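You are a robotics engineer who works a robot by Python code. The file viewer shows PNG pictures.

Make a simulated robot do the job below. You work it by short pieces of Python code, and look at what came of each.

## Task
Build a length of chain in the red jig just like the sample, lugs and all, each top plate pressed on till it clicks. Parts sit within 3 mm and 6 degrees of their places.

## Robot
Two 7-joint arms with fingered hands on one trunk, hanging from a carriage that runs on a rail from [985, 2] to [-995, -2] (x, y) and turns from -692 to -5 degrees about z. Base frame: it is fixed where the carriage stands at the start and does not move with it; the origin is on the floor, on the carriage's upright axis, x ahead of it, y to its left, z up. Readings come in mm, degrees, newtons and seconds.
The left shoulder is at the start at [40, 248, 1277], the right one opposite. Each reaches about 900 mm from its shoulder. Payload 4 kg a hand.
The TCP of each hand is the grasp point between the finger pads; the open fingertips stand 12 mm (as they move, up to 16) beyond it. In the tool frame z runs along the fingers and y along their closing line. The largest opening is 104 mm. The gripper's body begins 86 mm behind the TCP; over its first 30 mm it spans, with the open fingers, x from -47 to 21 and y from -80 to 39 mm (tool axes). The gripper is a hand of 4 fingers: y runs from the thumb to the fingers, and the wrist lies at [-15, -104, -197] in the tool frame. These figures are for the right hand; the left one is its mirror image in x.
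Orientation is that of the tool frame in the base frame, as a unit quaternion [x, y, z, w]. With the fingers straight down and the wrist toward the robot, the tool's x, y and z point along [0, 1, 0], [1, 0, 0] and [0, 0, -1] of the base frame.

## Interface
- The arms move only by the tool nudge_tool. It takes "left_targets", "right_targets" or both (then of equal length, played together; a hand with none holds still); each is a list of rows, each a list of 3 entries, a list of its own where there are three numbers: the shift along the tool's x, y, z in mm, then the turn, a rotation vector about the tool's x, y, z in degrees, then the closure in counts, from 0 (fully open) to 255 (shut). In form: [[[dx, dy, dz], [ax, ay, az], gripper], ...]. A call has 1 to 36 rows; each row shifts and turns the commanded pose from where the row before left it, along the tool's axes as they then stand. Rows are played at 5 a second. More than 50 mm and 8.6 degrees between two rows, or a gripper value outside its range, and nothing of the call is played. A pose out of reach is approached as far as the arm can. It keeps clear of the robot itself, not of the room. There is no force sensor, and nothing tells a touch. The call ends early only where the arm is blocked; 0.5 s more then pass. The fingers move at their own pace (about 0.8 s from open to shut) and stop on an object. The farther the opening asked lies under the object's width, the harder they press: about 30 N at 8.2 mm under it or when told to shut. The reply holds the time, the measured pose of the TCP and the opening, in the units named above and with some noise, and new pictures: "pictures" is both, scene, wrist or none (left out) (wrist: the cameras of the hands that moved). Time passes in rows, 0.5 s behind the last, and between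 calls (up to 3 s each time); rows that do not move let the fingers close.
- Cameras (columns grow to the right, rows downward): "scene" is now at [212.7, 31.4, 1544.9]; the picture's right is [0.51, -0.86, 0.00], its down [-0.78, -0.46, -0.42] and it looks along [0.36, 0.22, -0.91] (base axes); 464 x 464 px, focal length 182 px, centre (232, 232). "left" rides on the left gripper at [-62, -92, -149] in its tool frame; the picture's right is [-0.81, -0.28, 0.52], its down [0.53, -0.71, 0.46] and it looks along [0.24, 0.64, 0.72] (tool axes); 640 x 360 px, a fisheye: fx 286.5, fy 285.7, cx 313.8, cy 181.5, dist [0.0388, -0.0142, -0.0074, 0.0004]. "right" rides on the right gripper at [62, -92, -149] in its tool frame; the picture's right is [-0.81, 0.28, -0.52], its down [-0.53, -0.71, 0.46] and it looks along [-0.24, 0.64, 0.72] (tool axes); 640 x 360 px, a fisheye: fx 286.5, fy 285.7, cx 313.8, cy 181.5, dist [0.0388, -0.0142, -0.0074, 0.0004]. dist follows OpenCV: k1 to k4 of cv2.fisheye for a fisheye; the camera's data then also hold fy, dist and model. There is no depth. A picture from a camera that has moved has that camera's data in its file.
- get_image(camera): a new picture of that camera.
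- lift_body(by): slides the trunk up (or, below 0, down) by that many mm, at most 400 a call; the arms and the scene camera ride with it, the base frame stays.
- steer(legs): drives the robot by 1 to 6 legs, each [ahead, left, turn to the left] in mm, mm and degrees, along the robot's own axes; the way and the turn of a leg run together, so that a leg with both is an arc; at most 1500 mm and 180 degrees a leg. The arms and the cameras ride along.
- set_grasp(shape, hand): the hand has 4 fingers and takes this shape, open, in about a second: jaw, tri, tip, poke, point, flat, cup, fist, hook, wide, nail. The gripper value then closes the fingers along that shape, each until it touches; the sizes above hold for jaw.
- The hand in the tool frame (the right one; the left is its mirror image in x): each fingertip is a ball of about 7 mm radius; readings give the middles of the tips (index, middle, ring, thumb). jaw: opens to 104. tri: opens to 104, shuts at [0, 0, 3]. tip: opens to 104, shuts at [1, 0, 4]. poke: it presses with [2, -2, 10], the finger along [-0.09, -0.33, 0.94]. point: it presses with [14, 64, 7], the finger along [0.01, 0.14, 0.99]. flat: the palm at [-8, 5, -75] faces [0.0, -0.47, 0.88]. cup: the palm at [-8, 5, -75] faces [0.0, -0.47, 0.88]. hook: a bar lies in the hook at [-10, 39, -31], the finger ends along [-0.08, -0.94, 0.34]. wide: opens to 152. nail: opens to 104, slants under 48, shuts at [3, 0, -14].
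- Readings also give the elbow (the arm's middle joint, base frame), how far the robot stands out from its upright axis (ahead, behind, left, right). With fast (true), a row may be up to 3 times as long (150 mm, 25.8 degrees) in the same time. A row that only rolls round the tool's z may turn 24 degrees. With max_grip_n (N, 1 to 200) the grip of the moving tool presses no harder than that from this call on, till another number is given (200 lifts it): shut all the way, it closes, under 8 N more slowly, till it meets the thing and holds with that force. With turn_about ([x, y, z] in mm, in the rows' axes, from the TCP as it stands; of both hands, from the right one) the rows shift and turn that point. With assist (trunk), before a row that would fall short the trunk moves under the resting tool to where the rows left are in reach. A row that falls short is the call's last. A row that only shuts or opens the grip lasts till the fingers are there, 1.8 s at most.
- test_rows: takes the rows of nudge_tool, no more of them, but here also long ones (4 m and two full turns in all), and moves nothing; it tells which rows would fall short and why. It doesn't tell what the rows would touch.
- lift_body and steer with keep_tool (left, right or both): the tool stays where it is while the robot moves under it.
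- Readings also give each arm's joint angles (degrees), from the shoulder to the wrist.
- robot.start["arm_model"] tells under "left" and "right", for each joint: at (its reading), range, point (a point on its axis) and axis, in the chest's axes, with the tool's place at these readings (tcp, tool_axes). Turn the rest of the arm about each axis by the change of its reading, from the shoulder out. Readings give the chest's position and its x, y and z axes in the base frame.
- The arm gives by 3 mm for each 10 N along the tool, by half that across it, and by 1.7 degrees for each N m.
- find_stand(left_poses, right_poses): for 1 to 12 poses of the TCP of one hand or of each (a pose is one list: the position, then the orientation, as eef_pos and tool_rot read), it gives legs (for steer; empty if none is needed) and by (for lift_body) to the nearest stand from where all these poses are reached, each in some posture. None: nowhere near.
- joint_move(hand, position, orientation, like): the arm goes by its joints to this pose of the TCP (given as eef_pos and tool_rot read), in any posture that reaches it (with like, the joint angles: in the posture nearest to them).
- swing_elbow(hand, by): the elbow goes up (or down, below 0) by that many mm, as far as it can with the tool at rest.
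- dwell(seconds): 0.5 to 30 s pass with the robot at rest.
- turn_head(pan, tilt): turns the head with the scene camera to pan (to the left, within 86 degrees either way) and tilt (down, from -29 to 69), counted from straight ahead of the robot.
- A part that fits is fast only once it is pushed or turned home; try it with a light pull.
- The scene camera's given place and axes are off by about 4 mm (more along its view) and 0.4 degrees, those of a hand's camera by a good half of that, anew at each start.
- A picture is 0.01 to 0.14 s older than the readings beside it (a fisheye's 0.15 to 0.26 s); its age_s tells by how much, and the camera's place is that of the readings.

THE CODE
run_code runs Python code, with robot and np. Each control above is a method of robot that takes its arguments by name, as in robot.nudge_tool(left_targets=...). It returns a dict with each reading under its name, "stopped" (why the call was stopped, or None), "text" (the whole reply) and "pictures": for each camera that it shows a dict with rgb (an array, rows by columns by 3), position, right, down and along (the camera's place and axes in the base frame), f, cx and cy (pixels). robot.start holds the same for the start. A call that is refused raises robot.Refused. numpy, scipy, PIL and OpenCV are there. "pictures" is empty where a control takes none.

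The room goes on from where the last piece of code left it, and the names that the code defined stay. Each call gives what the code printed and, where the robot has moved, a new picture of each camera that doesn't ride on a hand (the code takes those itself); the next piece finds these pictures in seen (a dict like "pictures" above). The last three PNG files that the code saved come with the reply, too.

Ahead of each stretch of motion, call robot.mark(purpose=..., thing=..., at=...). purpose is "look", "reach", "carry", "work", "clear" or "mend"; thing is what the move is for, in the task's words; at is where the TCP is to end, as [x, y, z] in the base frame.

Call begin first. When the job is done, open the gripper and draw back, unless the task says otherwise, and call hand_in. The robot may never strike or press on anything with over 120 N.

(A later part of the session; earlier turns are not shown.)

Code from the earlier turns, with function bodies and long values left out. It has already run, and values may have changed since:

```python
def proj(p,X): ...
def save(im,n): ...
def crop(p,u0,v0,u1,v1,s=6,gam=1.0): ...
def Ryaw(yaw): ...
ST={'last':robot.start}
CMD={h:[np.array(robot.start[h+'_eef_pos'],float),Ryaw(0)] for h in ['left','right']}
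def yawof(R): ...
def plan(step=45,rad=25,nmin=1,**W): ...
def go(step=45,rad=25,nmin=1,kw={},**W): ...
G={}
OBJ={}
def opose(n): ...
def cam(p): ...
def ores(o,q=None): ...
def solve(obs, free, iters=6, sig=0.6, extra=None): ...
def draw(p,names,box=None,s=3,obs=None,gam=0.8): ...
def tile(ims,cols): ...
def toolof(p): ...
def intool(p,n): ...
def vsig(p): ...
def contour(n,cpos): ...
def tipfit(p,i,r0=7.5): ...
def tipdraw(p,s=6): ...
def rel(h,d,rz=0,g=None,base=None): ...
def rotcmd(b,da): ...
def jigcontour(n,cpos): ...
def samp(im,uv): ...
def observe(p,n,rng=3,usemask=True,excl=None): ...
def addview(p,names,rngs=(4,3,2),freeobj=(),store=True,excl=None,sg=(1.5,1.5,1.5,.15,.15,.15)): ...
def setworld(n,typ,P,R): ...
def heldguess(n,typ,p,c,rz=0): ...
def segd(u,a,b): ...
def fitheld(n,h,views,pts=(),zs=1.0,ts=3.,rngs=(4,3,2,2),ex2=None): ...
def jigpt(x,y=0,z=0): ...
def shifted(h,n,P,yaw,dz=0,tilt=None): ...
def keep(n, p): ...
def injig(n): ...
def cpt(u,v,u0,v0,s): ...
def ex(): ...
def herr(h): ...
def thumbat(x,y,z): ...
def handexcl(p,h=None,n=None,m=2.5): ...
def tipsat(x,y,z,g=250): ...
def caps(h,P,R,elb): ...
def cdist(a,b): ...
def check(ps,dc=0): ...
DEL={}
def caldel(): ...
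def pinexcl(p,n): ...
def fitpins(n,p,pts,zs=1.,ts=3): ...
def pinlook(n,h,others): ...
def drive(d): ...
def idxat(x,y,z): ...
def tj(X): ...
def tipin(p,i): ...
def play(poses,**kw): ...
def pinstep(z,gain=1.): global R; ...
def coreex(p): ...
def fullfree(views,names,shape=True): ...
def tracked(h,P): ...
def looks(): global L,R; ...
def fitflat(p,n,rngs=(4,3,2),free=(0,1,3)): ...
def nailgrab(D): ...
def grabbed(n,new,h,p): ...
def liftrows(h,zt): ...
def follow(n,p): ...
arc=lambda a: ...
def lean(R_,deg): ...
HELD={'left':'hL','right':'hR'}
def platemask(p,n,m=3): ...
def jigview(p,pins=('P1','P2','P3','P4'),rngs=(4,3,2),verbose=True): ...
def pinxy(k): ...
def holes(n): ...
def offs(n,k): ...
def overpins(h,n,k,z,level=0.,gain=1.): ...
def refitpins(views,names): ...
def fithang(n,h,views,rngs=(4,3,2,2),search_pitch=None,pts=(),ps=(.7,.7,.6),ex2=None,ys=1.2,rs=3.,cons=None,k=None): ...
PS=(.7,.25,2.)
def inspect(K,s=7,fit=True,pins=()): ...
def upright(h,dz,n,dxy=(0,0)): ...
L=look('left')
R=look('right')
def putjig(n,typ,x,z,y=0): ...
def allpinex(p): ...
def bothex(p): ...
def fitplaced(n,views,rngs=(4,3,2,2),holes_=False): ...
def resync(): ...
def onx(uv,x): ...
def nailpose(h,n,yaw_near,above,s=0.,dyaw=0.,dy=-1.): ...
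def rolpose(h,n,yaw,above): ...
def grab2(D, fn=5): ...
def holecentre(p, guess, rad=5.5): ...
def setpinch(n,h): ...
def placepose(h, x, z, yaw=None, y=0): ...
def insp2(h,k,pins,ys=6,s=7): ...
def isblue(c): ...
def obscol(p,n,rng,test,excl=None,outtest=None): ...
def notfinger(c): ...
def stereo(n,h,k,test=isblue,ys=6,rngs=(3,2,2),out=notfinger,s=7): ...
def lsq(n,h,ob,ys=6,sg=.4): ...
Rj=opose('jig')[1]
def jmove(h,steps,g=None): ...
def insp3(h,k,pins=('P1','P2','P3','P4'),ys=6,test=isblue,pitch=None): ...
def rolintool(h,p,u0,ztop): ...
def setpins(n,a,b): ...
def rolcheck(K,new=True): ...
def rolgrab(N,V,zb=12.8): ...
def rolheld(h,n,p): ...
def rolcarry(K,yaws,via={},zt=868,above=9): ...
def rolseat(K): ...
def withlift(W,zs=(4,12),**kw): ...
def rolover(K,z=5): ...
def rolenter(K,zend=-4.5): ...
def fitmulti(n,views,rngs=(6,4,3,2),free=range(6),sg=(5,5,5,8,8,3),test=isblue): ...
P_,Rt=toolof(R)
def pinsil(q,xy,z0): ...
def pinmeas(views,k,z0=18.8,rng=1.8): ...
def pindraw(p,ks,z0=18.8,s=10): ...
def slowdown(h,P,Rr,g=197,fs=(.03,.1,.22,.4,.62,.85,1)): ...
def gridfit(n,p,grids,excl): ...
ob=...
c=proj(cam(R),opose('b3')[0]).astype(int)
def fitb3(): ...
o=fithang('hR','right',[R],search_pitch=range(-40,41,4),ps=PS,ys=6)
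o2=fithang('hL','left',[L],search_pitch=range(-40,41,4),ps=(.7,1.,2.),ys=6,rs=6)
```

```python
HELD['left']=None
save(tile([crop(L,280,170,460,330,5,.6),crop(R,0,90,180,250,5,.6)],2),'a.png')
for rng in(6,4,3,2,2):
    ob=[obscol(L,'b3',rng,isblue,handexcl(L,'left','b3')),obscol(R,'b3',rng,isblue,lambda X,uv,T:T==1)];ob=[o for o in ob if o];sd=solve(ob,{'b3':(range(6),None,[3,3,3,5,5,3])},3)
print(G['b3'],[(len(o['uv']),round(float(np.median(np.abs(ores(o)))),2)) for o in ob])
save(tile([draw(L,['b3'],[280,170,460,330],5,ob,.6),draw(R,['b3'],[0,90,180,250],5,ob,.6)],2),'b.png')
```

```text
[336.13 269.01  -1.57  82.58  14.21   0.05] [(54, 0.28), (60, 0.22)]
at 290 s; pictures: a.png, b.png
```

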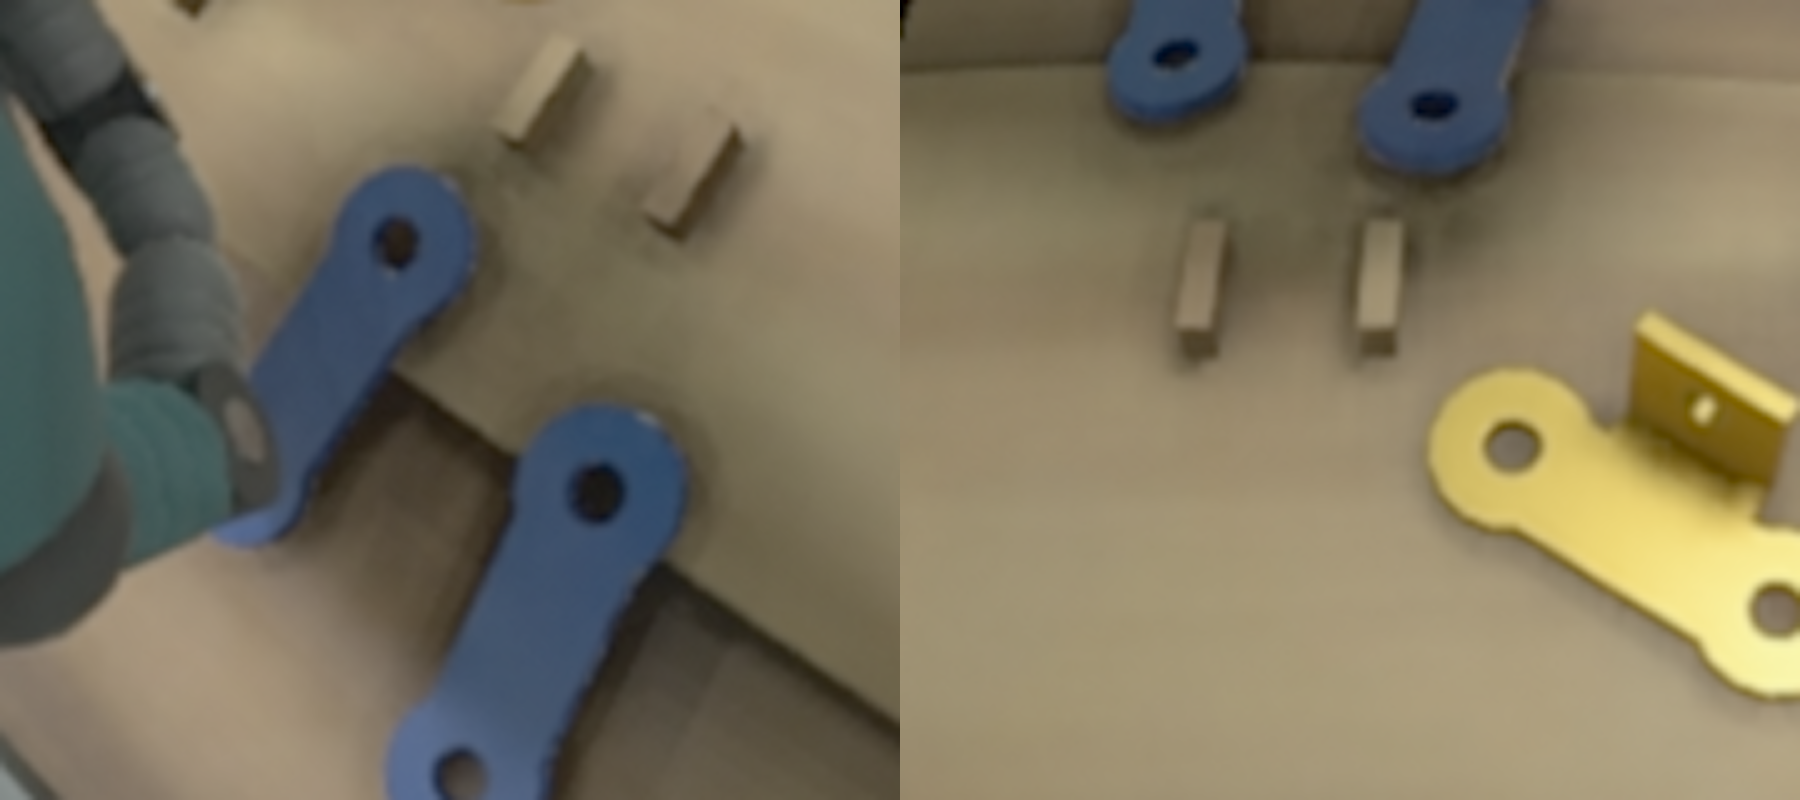

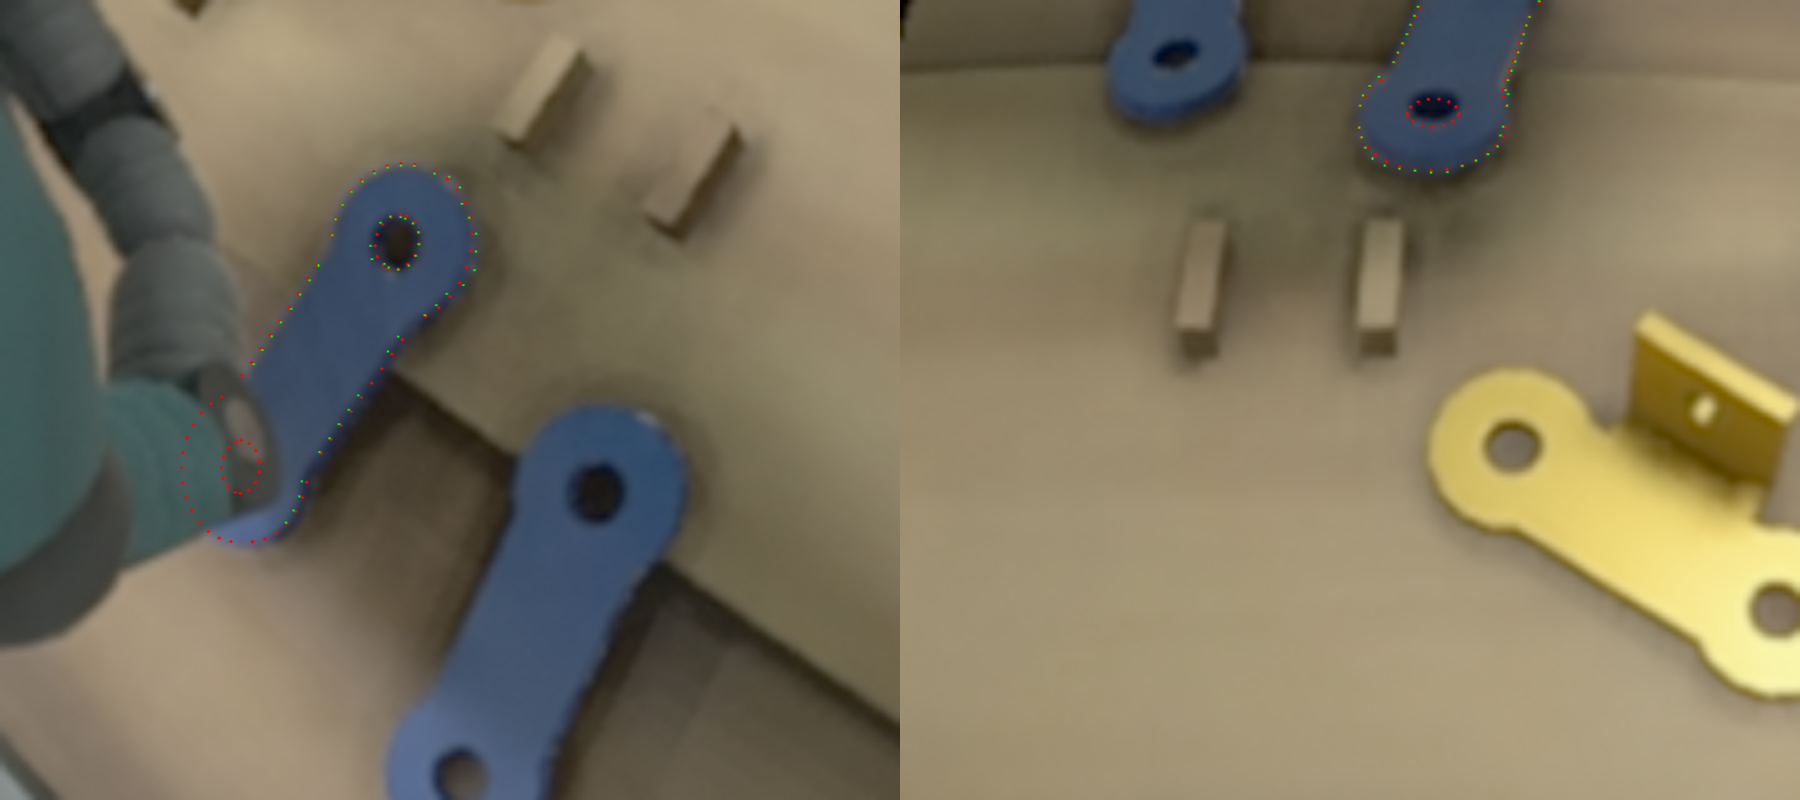

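```python
Pl,Rl=nailpose('left','b3',-7,6,s=2.,dyaw=5,dy=-.5)
robot.mark(purpose='mend',thing='blue plate that slipped from the pinch',at=Pl.tolist())
a=tracked('left',Pl)
play({'left':slowdown('left',a,Rl,fs=(.1,.25,.45,.7,.9,1))})
looks();addview(L,['b2','g1'],store=False);addview(R,['g1','t2'],store=False);fitb3()
P_,Rt=toolof(L);print([P_+Rt@(np.array(L['rd']['left_fingertips'][i])+DEL['left']) for i in(0,3)])
```

```text
Traceback (most recent call last):
  File "code152", line 4, in <module>
    play({'left':slowdown('left',a,Rl,fs=(.1,.25,.45,.7,.9,1))})
    ~~~~^^^^^^^^^^^^^^^^^^^^^^^^^^^^^^^^^^^^^^^^^^^^^^^^^^^^^^^^
  File "code59", line 8, in play
    return _play(poses,**kw)
  File "code6", line 52, in play
    r=robot.nudge_tool(**args,pictures='none',**kw)
Refused: row 1 steps farther than a row can; nothing moved
at 290 s; pictures: scene
```

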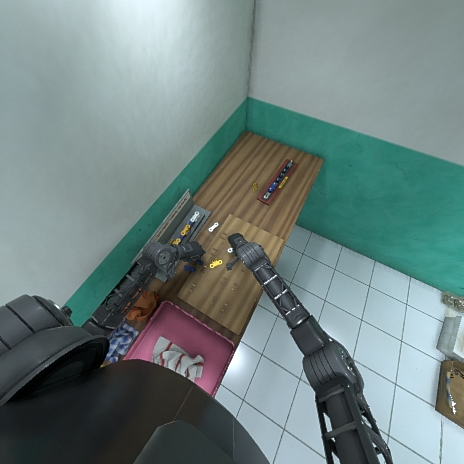

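```python
play({'left':slowdown('left',a,Rl,fs=(.04,.15,.28,.45,.7,.9,1))})
looks();addview(L,['b2','g1'],store=False);addview(R,['g1','t2'],store=False);fitb3()
P_,Rt=toolof(L);print([P_+Rt@(np.array(L['rd']['left_fingertips'][i])+DEL['left']) for i in(0,3)])
```

```text
left t 291.7 pos [338.8 274.2 806.4] err [ 0.71 -1.85  1.75] yaw -2.6 rerr [ 0.33  0.16 -0.17] gap 23.1 elb [-112.2, 323.2, 1069.9] q [-34.8, 12.8, 2.0, 119.2, 8.4, -47.4, 5.0]
v_left85 [-0.08 -0.54  0.43 -0.04  0.07 -0.01] {'b2': (79, 0.49), 'g1': (81, 0.17)}
v_right92 [-0.84 -0.32 -0.45  0.03 -0.13 -0.11] {'g1': (81, 0.14), 't2': (90, 0.16)}
[336.02 269.33  -1.93  83.17  14.57  -3.21] b3 in tool [-3.78 -1.03 -0.81] 4.25547848733062 [(52, 0.26), (54, 0.17)] [[-1.5, 18.9, -12.6], [7.8, -4.3, -46.8], [24.7, -7.0, -56.1], [-1.9, -19.8, -15.1]] 23.1
[array([356.06, 270.65, 818.88]), array([317.39, 272.  , 821.48])]
at 292 s; pictures: scene, a.png
```

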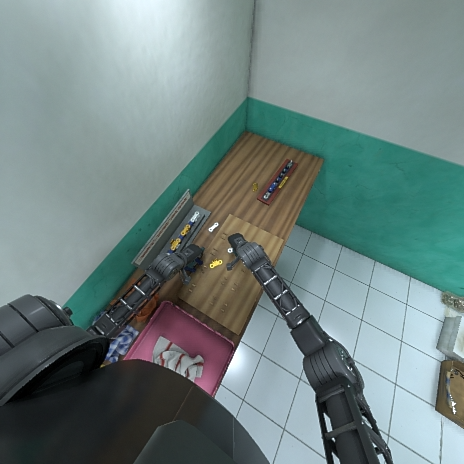

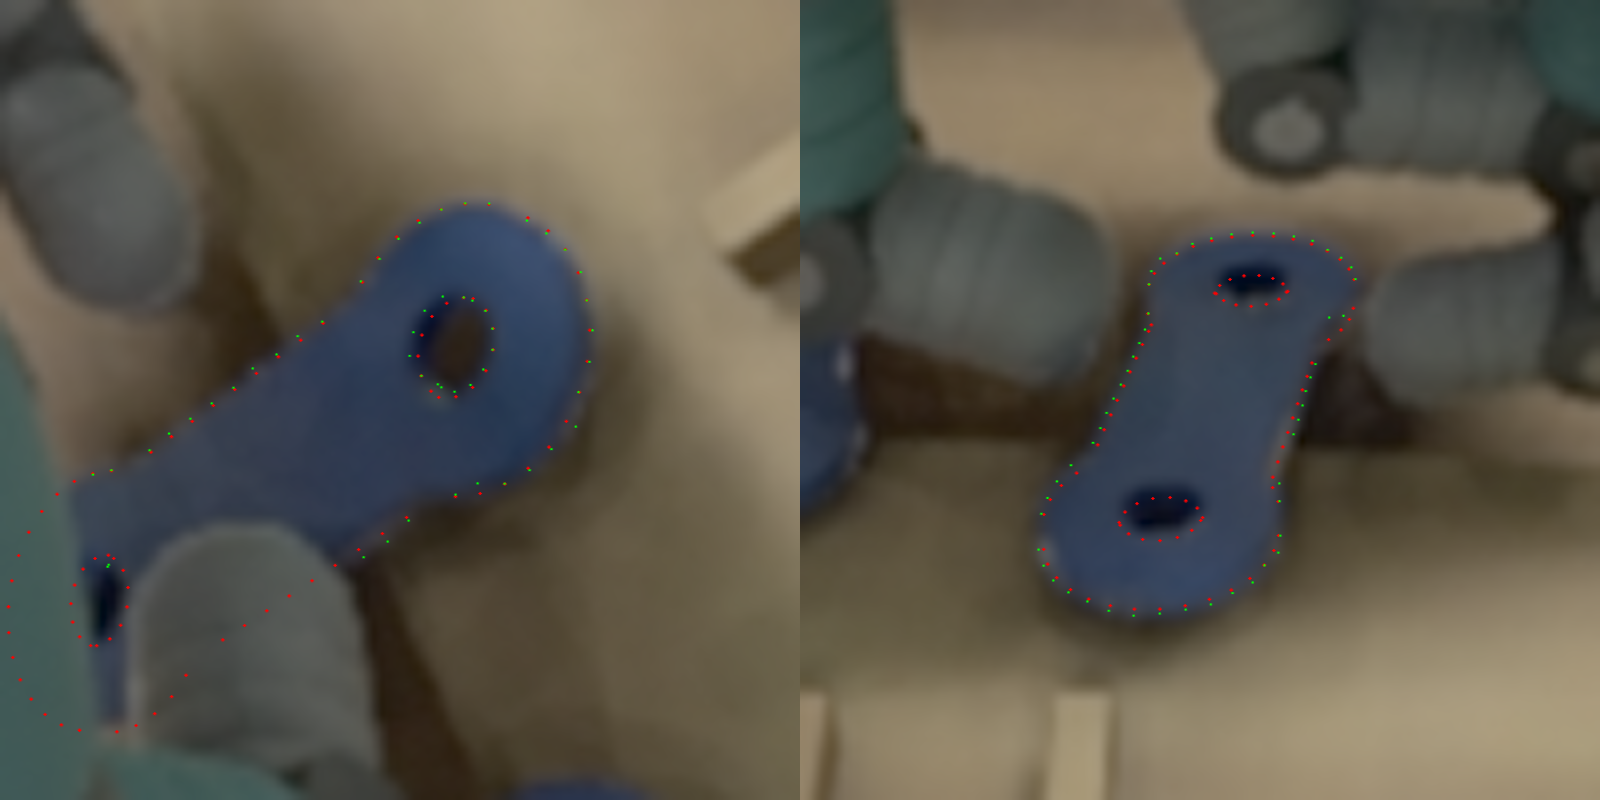

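```python
grab2({'left':([1.2,-.3,7.3],.9)})
addview(L,['b2','g1'],store=False);addview(R,['g1','t2'],store=False);G['b3'][3]+=2;fitb3()
P_,Rt=toolof(L);print([P_+Rt@(np.array(L['rd']['left_fingertips'][i])+DEL['left']) for i in(0,3)])
```

```text
left t 294.2 pos [338.  275.6 800.8] err [ 0.16 -1.66  4.35] yaw -2.6 rerr [ 0.33  0.16 -0.17] gap 12.9 elb [-109.2, 323.6, 1068.3] q [-34.6, 12.8, 1.9, 117.9, 8.5, -46.2, 4.8]
[(12.6, [[-3.0, 12.8, -13.4], [8.2, -3.8, -56.2], [24.5, -6.6, -63.0], [-3.3, -15.4, -15.6]])]
v_left86 [ 0.59  0.57 -0.51  0.01  0.06  0.03] {'b2': (80, 0.49), 'g1': (81, 0.16)}
v_right93 [-0.75 -0.41 -0.44  0.04 -0.13 -0.11] {'g1': (81, 0.15), 't2': (90, 0.15)}
[336.82 269.25  -2.05  86.9   14.35  -2.13] b3 in tool [-5.11  0.52 -8.18] 0.6205360855928319 [(42, 0.29), (50, 0.28)] [[-3.0, 12.8, -13.4], [8.2, -3.8, -56.2], [24.5, -6.6, -63.0], [-3.3, -15.4, -15.6]] 12.6
[array([349.19, 270.8 , 812.22]), array([321.01, 271.72, 814.47])]
at 295 s; pictures: scene, a.png
```

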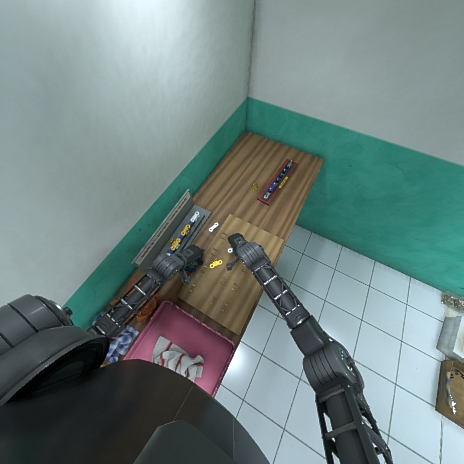

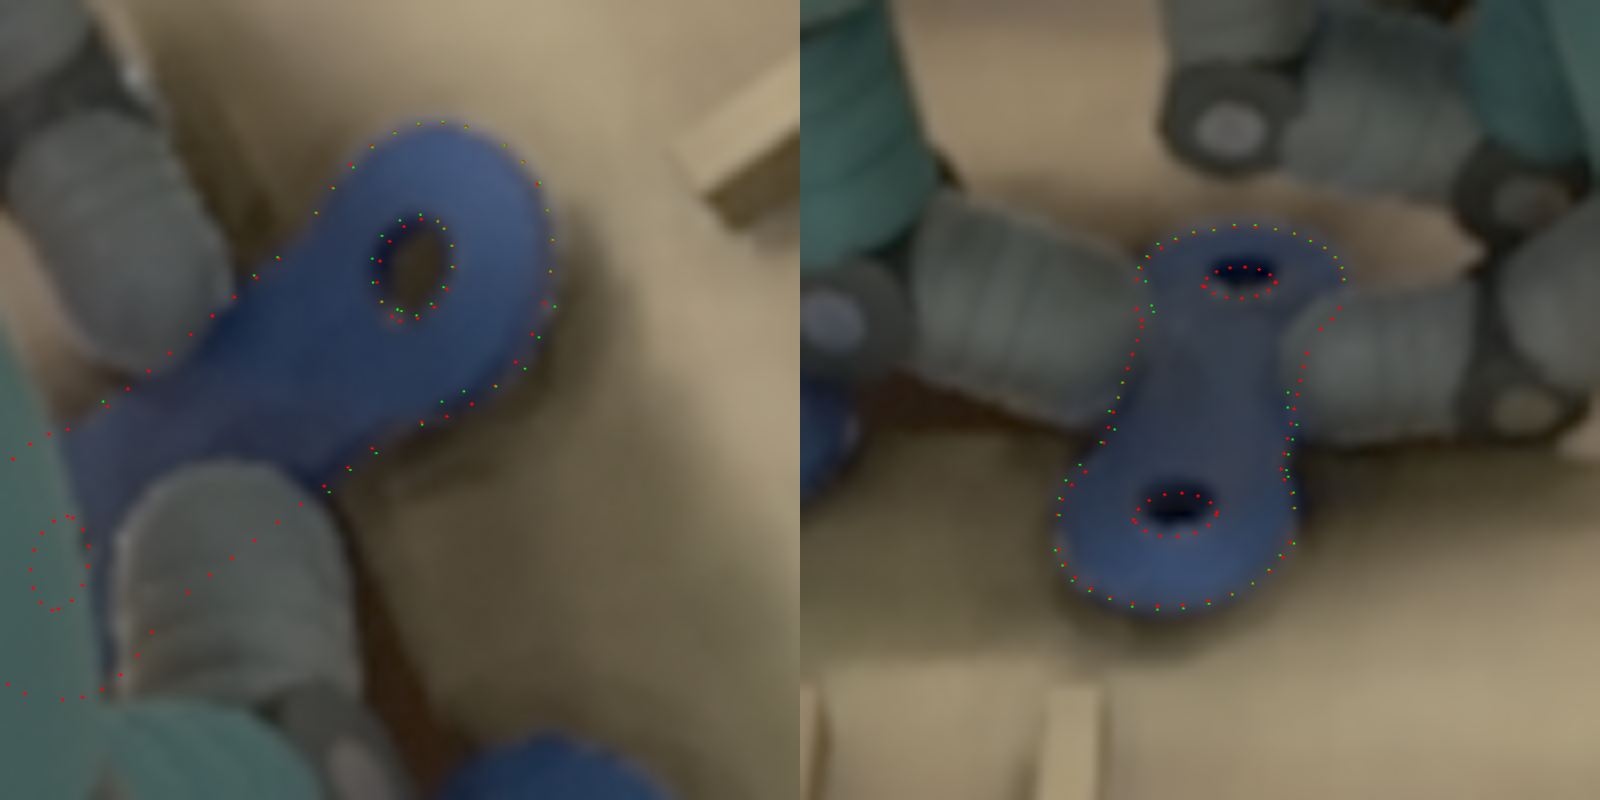

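```python
grabbed('b3','hL','left',L);setpinch('hL','left');HELD['left']='hL'
robot.mark(purpose='carry',thing='upper blue plate and plain top plate',at=jigpt(80,0,50).tolist())
play({'left':[(CMD['left'][0]+[0,0,z],CMD['left'][1],255) for z in(3,8,15,23,30,35)]})
looks();print([(ST['last'][h+'_finger_gap'],ST['last'][h+'_fingertips']) for h in CMD])
addview(L,['b2','g1'],store=False);addview(R,['g1','t2'],store=False);follow('hL',L);follow('hR',R)
o=fithang('hR','right',[R],search_pitch=range(-40,41,4),ps=PS,ys=6)
o2=fithang('hL','left',[L],search_pitch=range(-40,41,4),ps=(.7,1.,2.),ys=6,rs=6)
for rng in(5,3,2):
    o3=obscol(R,'hL',rng,isblue,lambda X,uv,T:T==1);ob=o2+([o3] if o3 else [])
    if o3: solve(ob,{'hL':(range(6),None,[3,3,3,5,5,3])},3)
print(G['hL'],intool(L,'hL'));keep('hL',L);c=np.clip(proj(cam(R),opose('hL')[0]).astype(int),50,1000)
save(tile([draw(L,['hL'],[290,170,390,270],6,ob,.6),draw(R,['hL'],[c[0]-50,c[1]-50,c[0]+50,c[1]+50],6,ob,.6),draw(R,['hR'],[240,180,340,280],6,o)],3),'a.png')
```

```text
hL pinch at [ 1.74 -0.04  1.69]
left t 296.3 pos [338.7 275.3 834.2] err [ 0.86 -1.96  2.75] yaw -2.6 rerr [ 0.33  0.16 -0.17] gap 12.4 elb [-114.7, 328.0, 1075.1] q [-35.7, 13.4, 2.8, 124.0, 8.9, -51.3, 5.4]
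[(12.4, [[-3.0, 12.8, -13.4], [7.4, -3.0, -57.3], [25.3, -5.1, -63.9], [-3.3, -15.4, -15.6]]), (12.0, [[2.8, 12.4, -13.6], [-8.7, -2.9, -56.9], [-24.7, -5.6, -63.9], [1.9, -14.5, -15.2]])]
v_left87 [-0.05 -0.72 -0.4  -0.    0.02  0.12] {'b2': (90, 0.21), 'g1': (81, 0.24)}
v_right94 [-0.84 -0.41 -0.47  0.03 -0.13 -0.12] {'g1': (81, 0.18), 't2': (90, 0.13)}
hR [456.9  146.83 837.2  -39.53  -2.27  -2.28] sd [0.34 0.25 0.63 2.05 2.68 1.59] [(40, 0.17)] pinch now [-0.49 -0.49 -7.22] y axis [-1.69  2.53]
hL [336.42 267.59 838.98  86.35  -0.82  -2.65] sd [0.73 0.35 1.13 2.1  2.91 2.04] [(43, 0.12)] pinch now [-4.42 -0.54 -7.32] y axis [1.17 2.76]
[336.77 267.73 839.31  86.07  -2.98  -2.39] (array([-6.  , -0.17, -6.42]), np.float64(1.4290373716424511))
at 297 s; pictures: scene, a.png
```

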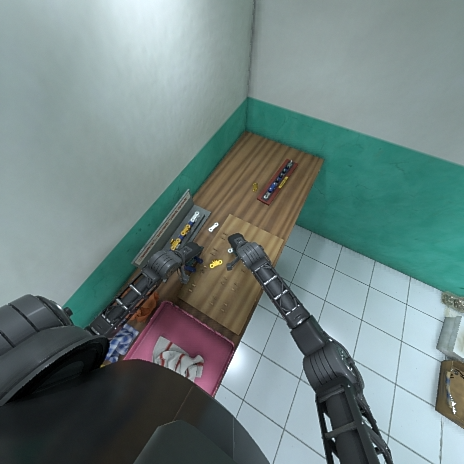

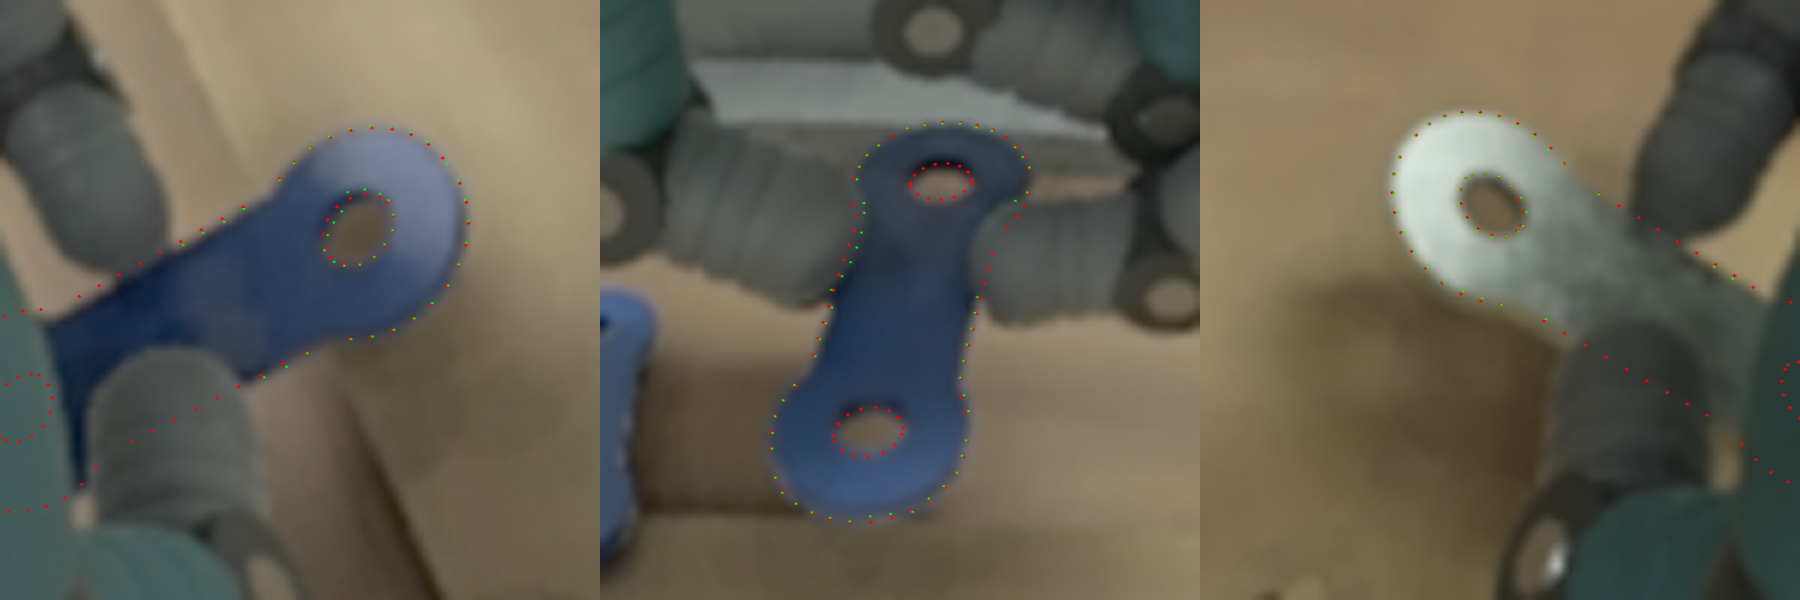

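```python
def repinch(n,p):
    P_,Rt=toolof(p);C_,Ro=opose(n);s=OBJ[n]['pinch'][0];OBJ[n]['pinch']=(s,Rt.T@(C_+Ro@s-P_))
repinch('hL',L);repinch('hR',R)
D=530
Pl,Rl=placepose('left',80,52);Pr,Rr=placepose('right',-120,52);print(yawof(Rl),yawof(Rr))
a=tracked('left',Pl)-[D,0,0];b=tracked('right',Pr)-[D,0,0]
ps=plan(34,30,left=[(np.array([360,280,862.]),Ryaw(-12),255),(np.array([470,265,866.]),Ryaw(-45),255),(a,Rl,255)],right=[(np.array([440,120,862.]),Ryaw(56),255),(np.array([340,75,864.]),Ryaw(72),255),(b+[0,-25,0],Rr,255),(b,Rr,255)]);check(ps)
```

```text
-93.73958264162162 86.42444713829296
left q [ 26.  21. -30.  76.  65. -79. -75.] elb [195.0, 349.0, 1080.0] max elbow y 422.0 ikerr 0.0
right q [ 35.  14. -82.  98.  41. -53.  -9.] elb [222.0, -298.0, 1084.0] max elbow y -252.0 ikerr 0.0
rows 13 clear [ 85.  79.  69.  68.  80.  98. 104. 103. 103. 104. 102. 101.  98.]
every row is in reach
at 297 s; pictures: scene
```

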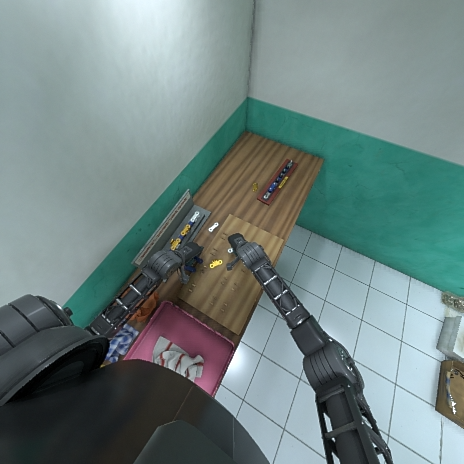

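```python
r=ST['last'];ch=np.array(r['chest position']);q0=np.array(r['left_joint angles'])
for v in ([(np.array([355,270,862.]),Ryaw(-5),255),(np.array([455,205,866.]),Ryaw(-25),255)],[(np.array([350,268,862.]),Ryaw(-3),255),(np.array([440,215,866.]),Ryaw(-12),255),(np.array([495,150,862.]),Ryaw(-55),255)]):
    ps=plan(34,30,left=v+[(a,Rl,255)],right=[(np.array([440,120,862.]),Ryaw(56),255),(np.array([340,75,864.]),Ryaw(72),255),(b+[0,-25,0],Rr,255),(b,Rr,255)]);check(ps)
```

```text
left q [ 25.  20. -29.  76.  64. -80. -76.] elb [193.0, 344.0, 1077.0] max elbow y 376.0 ikerr 0.0
right q [ 35.  14. -82.  98.  41. -53.  -9.] elb [222.0, -298.0, 1084.0] max elbow y -249.0 ikerr 0.0
rows 18 clear [83. 65. 41. 20. 13. 20. 29. 38. 50. 60. 69. 73. 75. 80. 87. 95. 98. 96.]
every row is in reach
left q [ 25.  19. -28.  76.  63. -81. -76.] elb [192.0, 341.0, 1076.0] max elbow y 356.0 ikerr 0.0
right q [ 35.  14. -82.  98.  41. -53.  -9.] elb [222.0, -298.0, 1084.0] max elbow y -248.0 ikerr 0.0
rows 19 clear [83. 64. 40. 21. 14. 17. 21. 27. 39. 46. 50. 56. 63. 69. 77. 87. 95. 97. 94.]
every row is in reach
at 297 s; pictures: scene
```

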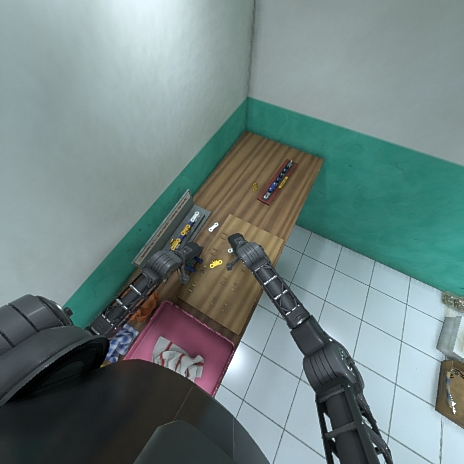

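```python
ps=plan(36,30,left=[(np.array([355,275,862.]),Ryaw(-3),255),(np.array([450,240,866.]),Ryaw(-12),255),(np.array([497,160,862.]),Ryaw(-55),255),(a,Rl,255)],right=[(np.array([450,100,862.]),Ryaw(54),255),(np.array([350,55,864.]),Ryaw(70),255),(b+[0,-30,0],Rr,255),(b,Rr,255)]);check(ps)
robot.mark(purpose='carry',thing='upper blue plate and plain top plate',at=Pl.tolist())
play(ps);assert ST['last']['left_elbow'][1]<410
drive(D)
def issilver(c): return (c.min(1)>70)&(np.abs(c[:,0]-c[:,2])<.22*c[:,1])
def inspb(K,pitch=None,new=True,tests={}):
    if new: looks()
    V={'left':L,'right':R};ims=[]
    for p in(L,R): jigview(p,('P1','P4'),verbose=False)
    for h in K: follow(HELD[h],V[h])
    for h,k in K.items():
        n=HELD[h];oh='left' if h=='right' else 'right';ob=o=fithang(n,h,[V[h]],k=k,ps=PS,ys=6,search_pitch=pitch)
        t=tests.get(h,isblue if OBJ[n]['typ']=='blue' else None)
        if t:
            for rng in(4,3):
                o2=obscol(V[oh],n,rng,t,lambda X,uv,T:T==1);ob=o+([o2] if o2 else []);lsq(n,h,ob,6)
        offs(n,k);print(h,'tcp',tj(toolof(V[h])[0]),'gap',ST['last'][h+'_finger_gap'])
        for p in(L,R):
            c=proj(cam(p),opose(n)[0]).round().astype(int);c=np.clip(c,[60,55],[580,305]);ims.append(draw(p,[n],[c[0]-60,c[1]-55,c[0]+60,c[1]+55],7 if len(K)==1 else 6,ob,.7))
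    save(tile(ims,2),'a.png')
K={'left':5,'right':0};inspb(K,range(-30,31,3));save(np.vstack([L['rgb'],R['rgb']]),'b.png')
```

```text
left q [ 25.  19. -28.  76.  63. -81. -76.] elb [192.0, 342.0, 1076.0] max elbow y 365.0 ikerr 0.0
right q [ 34.  14. -81.  98.  41. -53.  -9.] elb [221.0, -297.0, 1084.0] max elbow y -250.0 ikerr 0.0
rows 18 clear [87. 77. 64. 56. 53. 52. 55. 62. 69. 76. 76. 77. 79. 84. 91. 98. 98. 95.]
every row is in reach
left t 300.9 pos [504.9 125.5 857.4] err [ 0.39 -2.65 -0.41] yaw -93.8 rerr [ 0.22 -0.35 -0.04] gap 0.2 elb [198.1, 354.6, 1079.8] q [24.7, 22.8, -30.3, 77.8, 65.8, -78.2, -73.9]
right t 300.9 pos [300.1 144.4 861.4] err [ 5.16 -5.28  2.89] yaw 86.6 rerr [0.35 0.1  0.14] gap 12.0 elb [217.0, -301.9, 1084.8] q [35.5, 13.5, -81.9, 96.8, 43.6, -52.5, -10.8]
chest [525.9, 1.1, 1346.2] [573.0, 94.0, 438.0, 355.0]
left t 304.2 pos [1038.4  121.1  858.1] err [ 0.97 -2.92  0.29] yaw -94.2 rerr [ 0.33 -0.36  0.13] gap 0.2 elb [731.5, 352.2, 1080.7] q [24.7, 22.8, -30.3, 77.9, 65.8, -78.2, -73.8]
right t 304.2 pos [832.6 142.8 859.5] err [ 4.49 -5.07  0.99] yaw 85.8 rerr [ 0.46 -0.02 -0.04] gap 12.0 elb [747.6, -304.2, 1084.0] q [35.5, 13.4, -81.9, 96.7, 43.6, -52.4, -10.9]
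hL [1032.26  121.63  861.87   -5.53  -18.89    1.11] sd [0.44 0.27 0.88 3.73 4.81 2.71] [(18, 0.48)] pinch now [-4.51 -0.19 -6.66] y axis [ 0.9  -0.72]
hL [1031.78  121.65  861.52   -4.46  -19.55    2.05] sd [0.33 0.26 0.69 3.2  3.97 2.24] pinch now [-5.02 -0.18 -6.33] y axis [-0.49 -1.61] []
hL [1031.78  121.65  861.52   -4.46  -19.55    2.05] sd [0.33 0.26 0.69 3.2  3.97 2.24] pinch now [-5.02 -0.18 -6.33] y axis [-0.49 -1.61] []
hL holes minus pin tips [ 5.27 -3.6  13.33] [ 2.32 -3.1  26.72]
left tcp [90.48 -3.26 43.23] gap 0.2
hR [832.1  142.05 866.84  -5.66  -3.7   -0.92] sd [0.33 0.24 0.58 2.11 2.81 1.67] [(40, 0.18)] pinch now [-0.54 -0.5  -7.18] y axis [-1.64  1.31]
hR holes minus pin tips [ 4.03 -1.38 24.05] [ 3.95 -2.02 26.64]
right tcp [-116.83   -0.3    47.18] gap 12.0
at 305 s; pictures: scene, a.png, b.png
```

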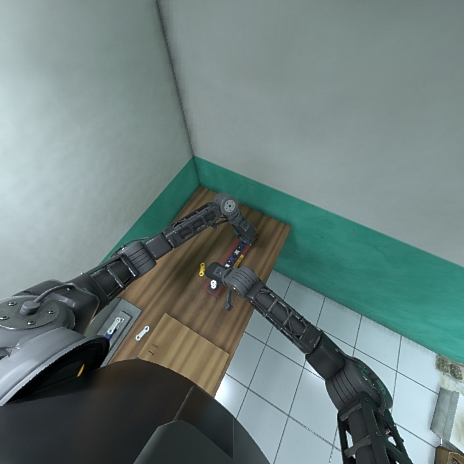

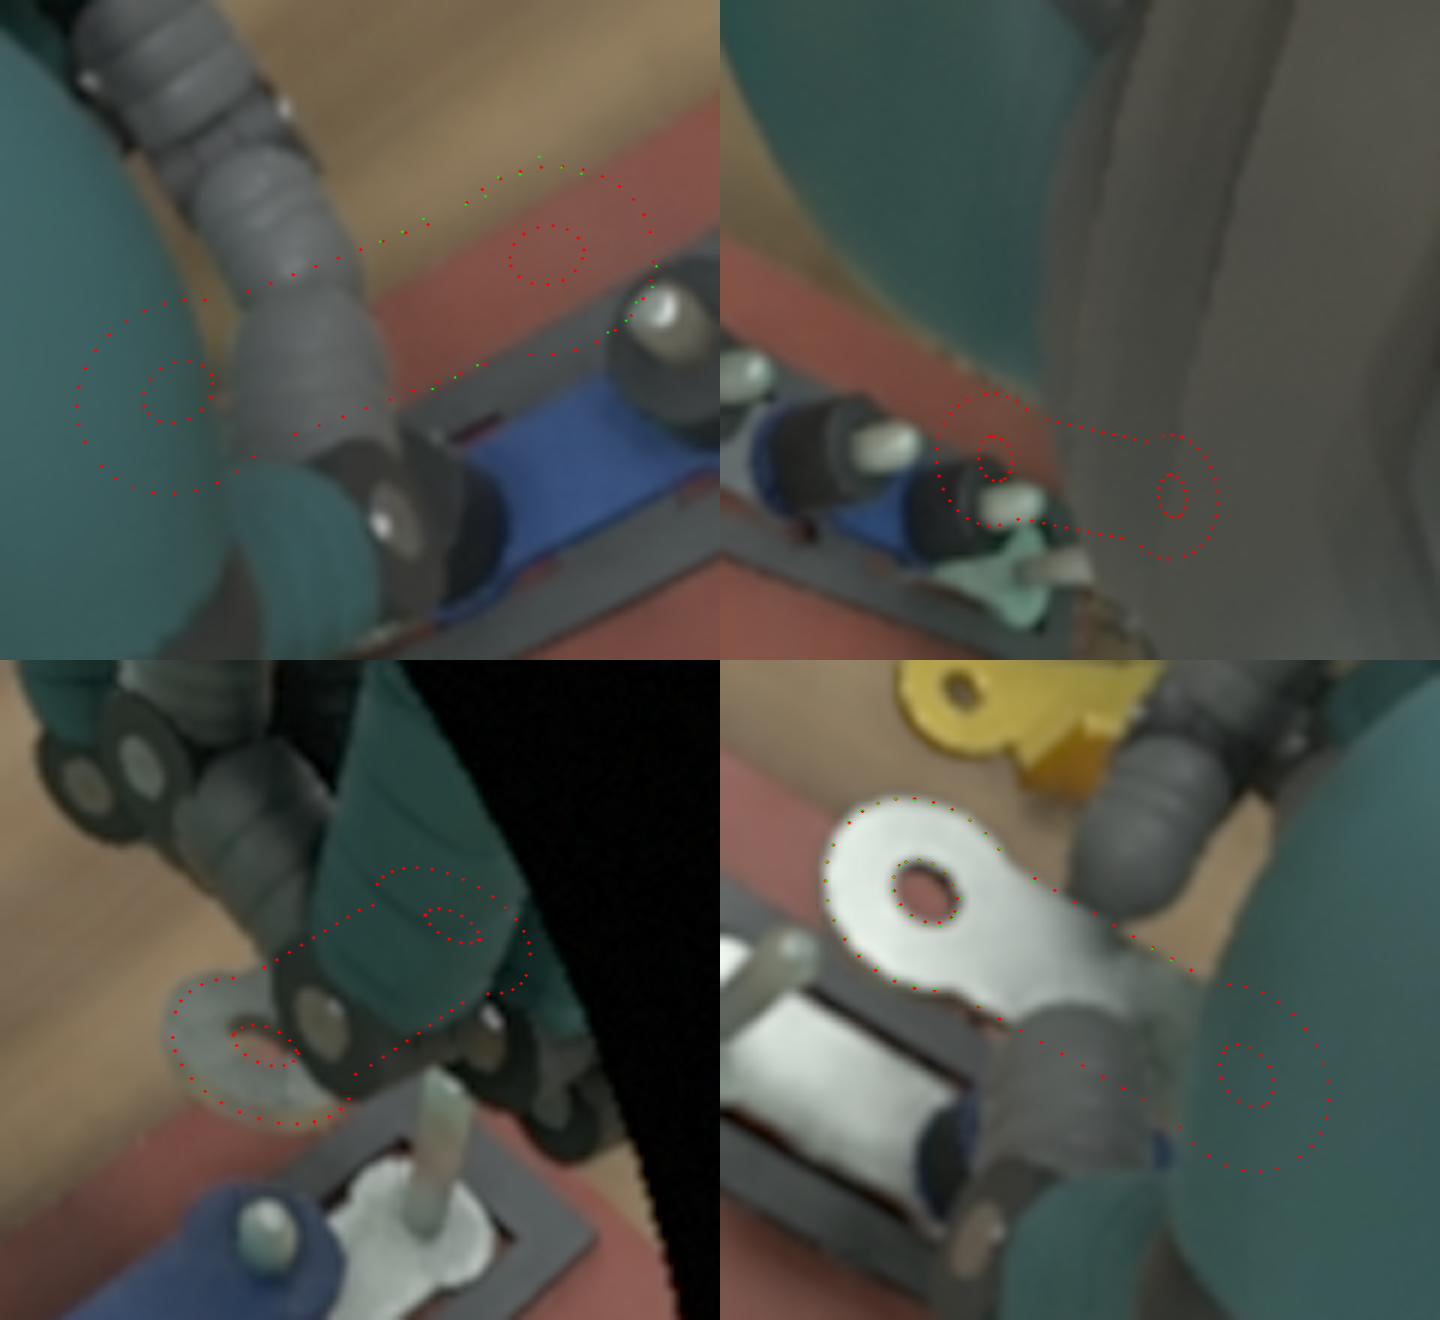

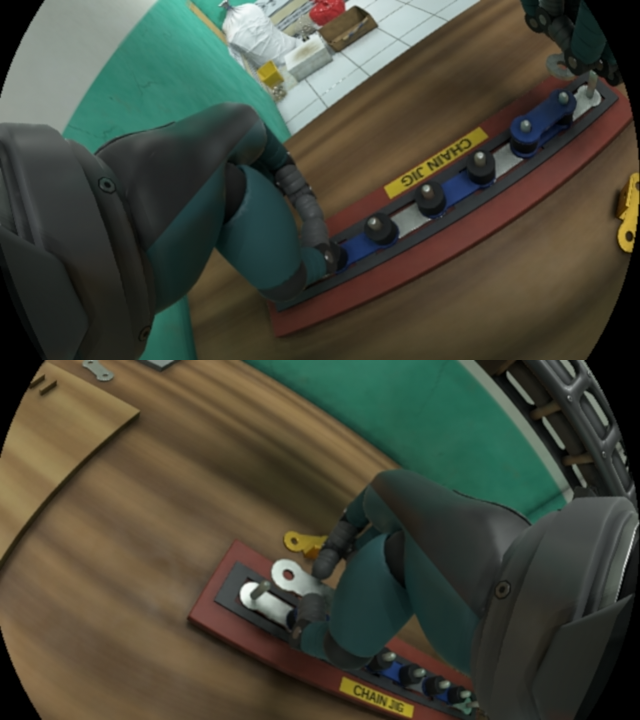

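```python
HELD['left']=None
m0=pinmeas([R],0,3);m1=pinmeas([L],1,23)
Pn,Rn=overpins('right','hR',0,6)
robot.mark(purpose='carry',thing='plain top plate for pins 0 and 1',at=Pn.tolist())
a=tracked('left',jigpt(62,0,36))
go(12,10,right=[(Pn+[0,0,9],Rn,255),(Pn,Rn,255)],left=[(a+[0,0,4],CMD['left'][1],215),(a,CMD['left'][1],197)])
K={'right':0};inspb(K,tests={'right':issilver})
```

```text
pin 0 model [-140.5    0.7] seen [[-140.3, 0.5], [-140.3, 0.5]] [0.57]
pin 1 model [-100.5    1. ] seen [[-101.1, -0.2], [-101.1, -0.2]] [0.62]
right t 305.8 pos [828.4 146.9 841.7] err [ 4.2  -2.95  2.53] yaw 86.7 rerr [ 0.35  0.1  -0.04] gap 12.0 elb [740.6, -296.1, 1084.2] q [34.5, 12.7, -82.9, 94.0, 43.5, -50.2, -12.7]
left t 305.8 pos [1010.9  126.6  848.4] err [ 1.54 -3.24 -2.18] yaw -94.2 rerr [ 0.33 -0.36  0.13] gap 23.1 elb [711.5, 366.2, 1074.1] q [19.9, 25.3, -29.8, 83.7, 65.7, -77.2, -72.5]
hR [827.21 144.11 848.13  -4.84  -4.03  -1.46] sd [0.33 0.25 0.76 2.21 2.82 1.66] [(40, 0.19)] pinch now [-0.54 -0.49 -7.32] y axis [-1.65  1.82]
hR [827.18 144.01 848.23  -4.9   -3.98  -2.21] sd [0.2  0.25 0.5  1.26 1.51 0.96] pinch now [-0.52 -0.58 -7.43] y axis [-1.76  2.56] []
hR [827.18 144.01 848.23  -4.9   -3.98  -2.21] sd [0.2  0.25 0.5  1.26 1.51 0.96] pinch now [-0.52 -0.58 -7.43] y axis [-1.76  2.56] []
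hR holes minus pin tips [-1.04 -0.14  5.35] [-1.14 -0.25  8.12]
right tcp [-121.9     1.32   28.33] gap 12.0
at 306 s; pictures: scene, a.png
```

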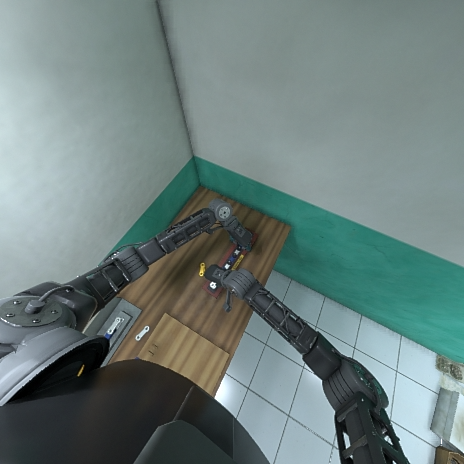

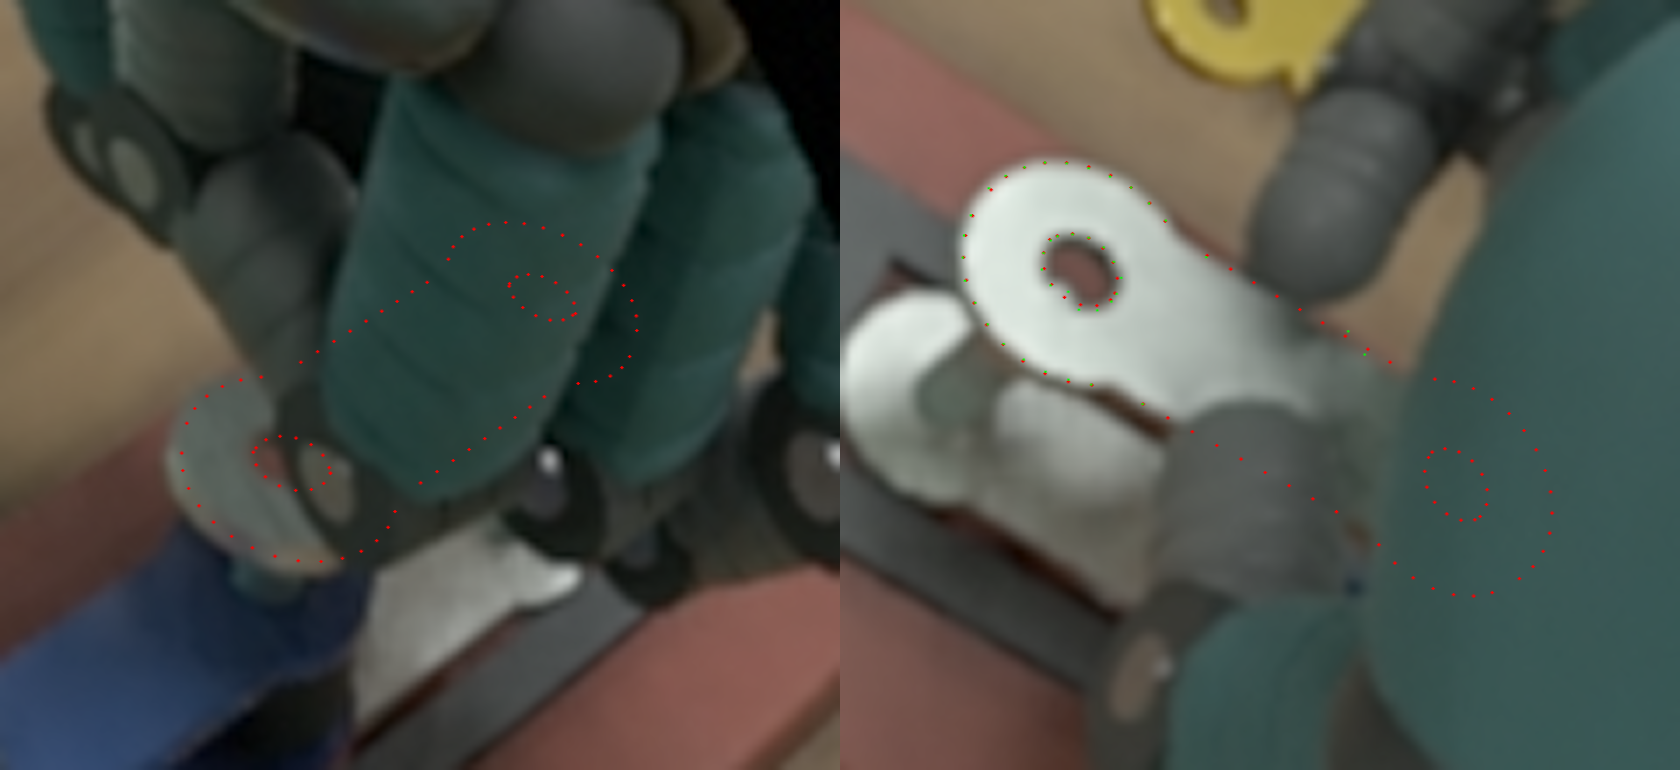

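```python
def farend(p,n,h,rng,amax=75):
    # the arc of the plate's end that lies toward +x of the jig (for the right hand) or -x (left hand)
    C_,Ro=opose(n);sg=np.sign(Ro[:,0]@Rj[:,0])*(1 if h=='right' else -1)
    return observe(p,n,rng,False,lambda X,uv,T:(T==1)|(X[:,0]*sg-20<10.4*np.cos(np.radians(amax))))
def stereo2(h,k,amax=70,rngs=(4,3)):
    V={'left':L,'right':R};n=HELD[h];oh='left' if h=='right' else 'right';o=fithang(n,h,[V[h]],k=k,ps=PS,ys=6)
    for rng in rngs:
        o2=farend(V[oh],n,h,rng,amax);ob=o+([o2] if o2 else []);lsq(n,h,ob,6)
    offs(n,k);ims=[]
    for p in(L,R):
        c=proj(cam(p),opose(n)[0]).round().astype(int);c=np.clip(c,[60,55],[580,305]);ims.append(draw(p,[n],[c[0]-60,c[1]-55,c[0]+60,c[1]+55],7,ob,.7))
    save(tile(ims,2),'a.png');return ob
ob=stereo2('right',0)
```

```text
hR [827.22 144.1  848.12  -4.88  -4.05  -1.49] sd [0.33 0.25 0.76 2.21 2.82 1.66] [(40, 0.2)] pinch now [-0.55 -0.49 -7.32] y axis [-1.69  1.84]
hR [827.54 144.13 847.07  -6.89  -4.07  -1.32] sd [0.16 0.2  0.34 0.68 0.79 0.9 ] pinch now [-0.87 -0.47 -6.27] y axis [-3.69  1.68] [array([ 0.7,  0.9,  0.6,  0.5,  0.2,  0.2,  0.4, -0.3,  0.4,  0.4,  0.6])]
hR [827.55 144.12 847.03  -6.98  -4.05  -1.35] sd [0.16 0.2  0.34 0.67 0.79 0.9 ] pinch now [-0.88 -0.48 -6.23] y axis [-3.78  1.71] [array([0.8, 0.8, 0.5, 0.5, 0.1, 0.2, 0.3, 0.3, 0.3, 0.3, 0.6])]
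hR holes minus pin tips [-0.67  0.73  4.12] [-0.79 -0.83  6.95]
at 306 s; pictures: a.png
```

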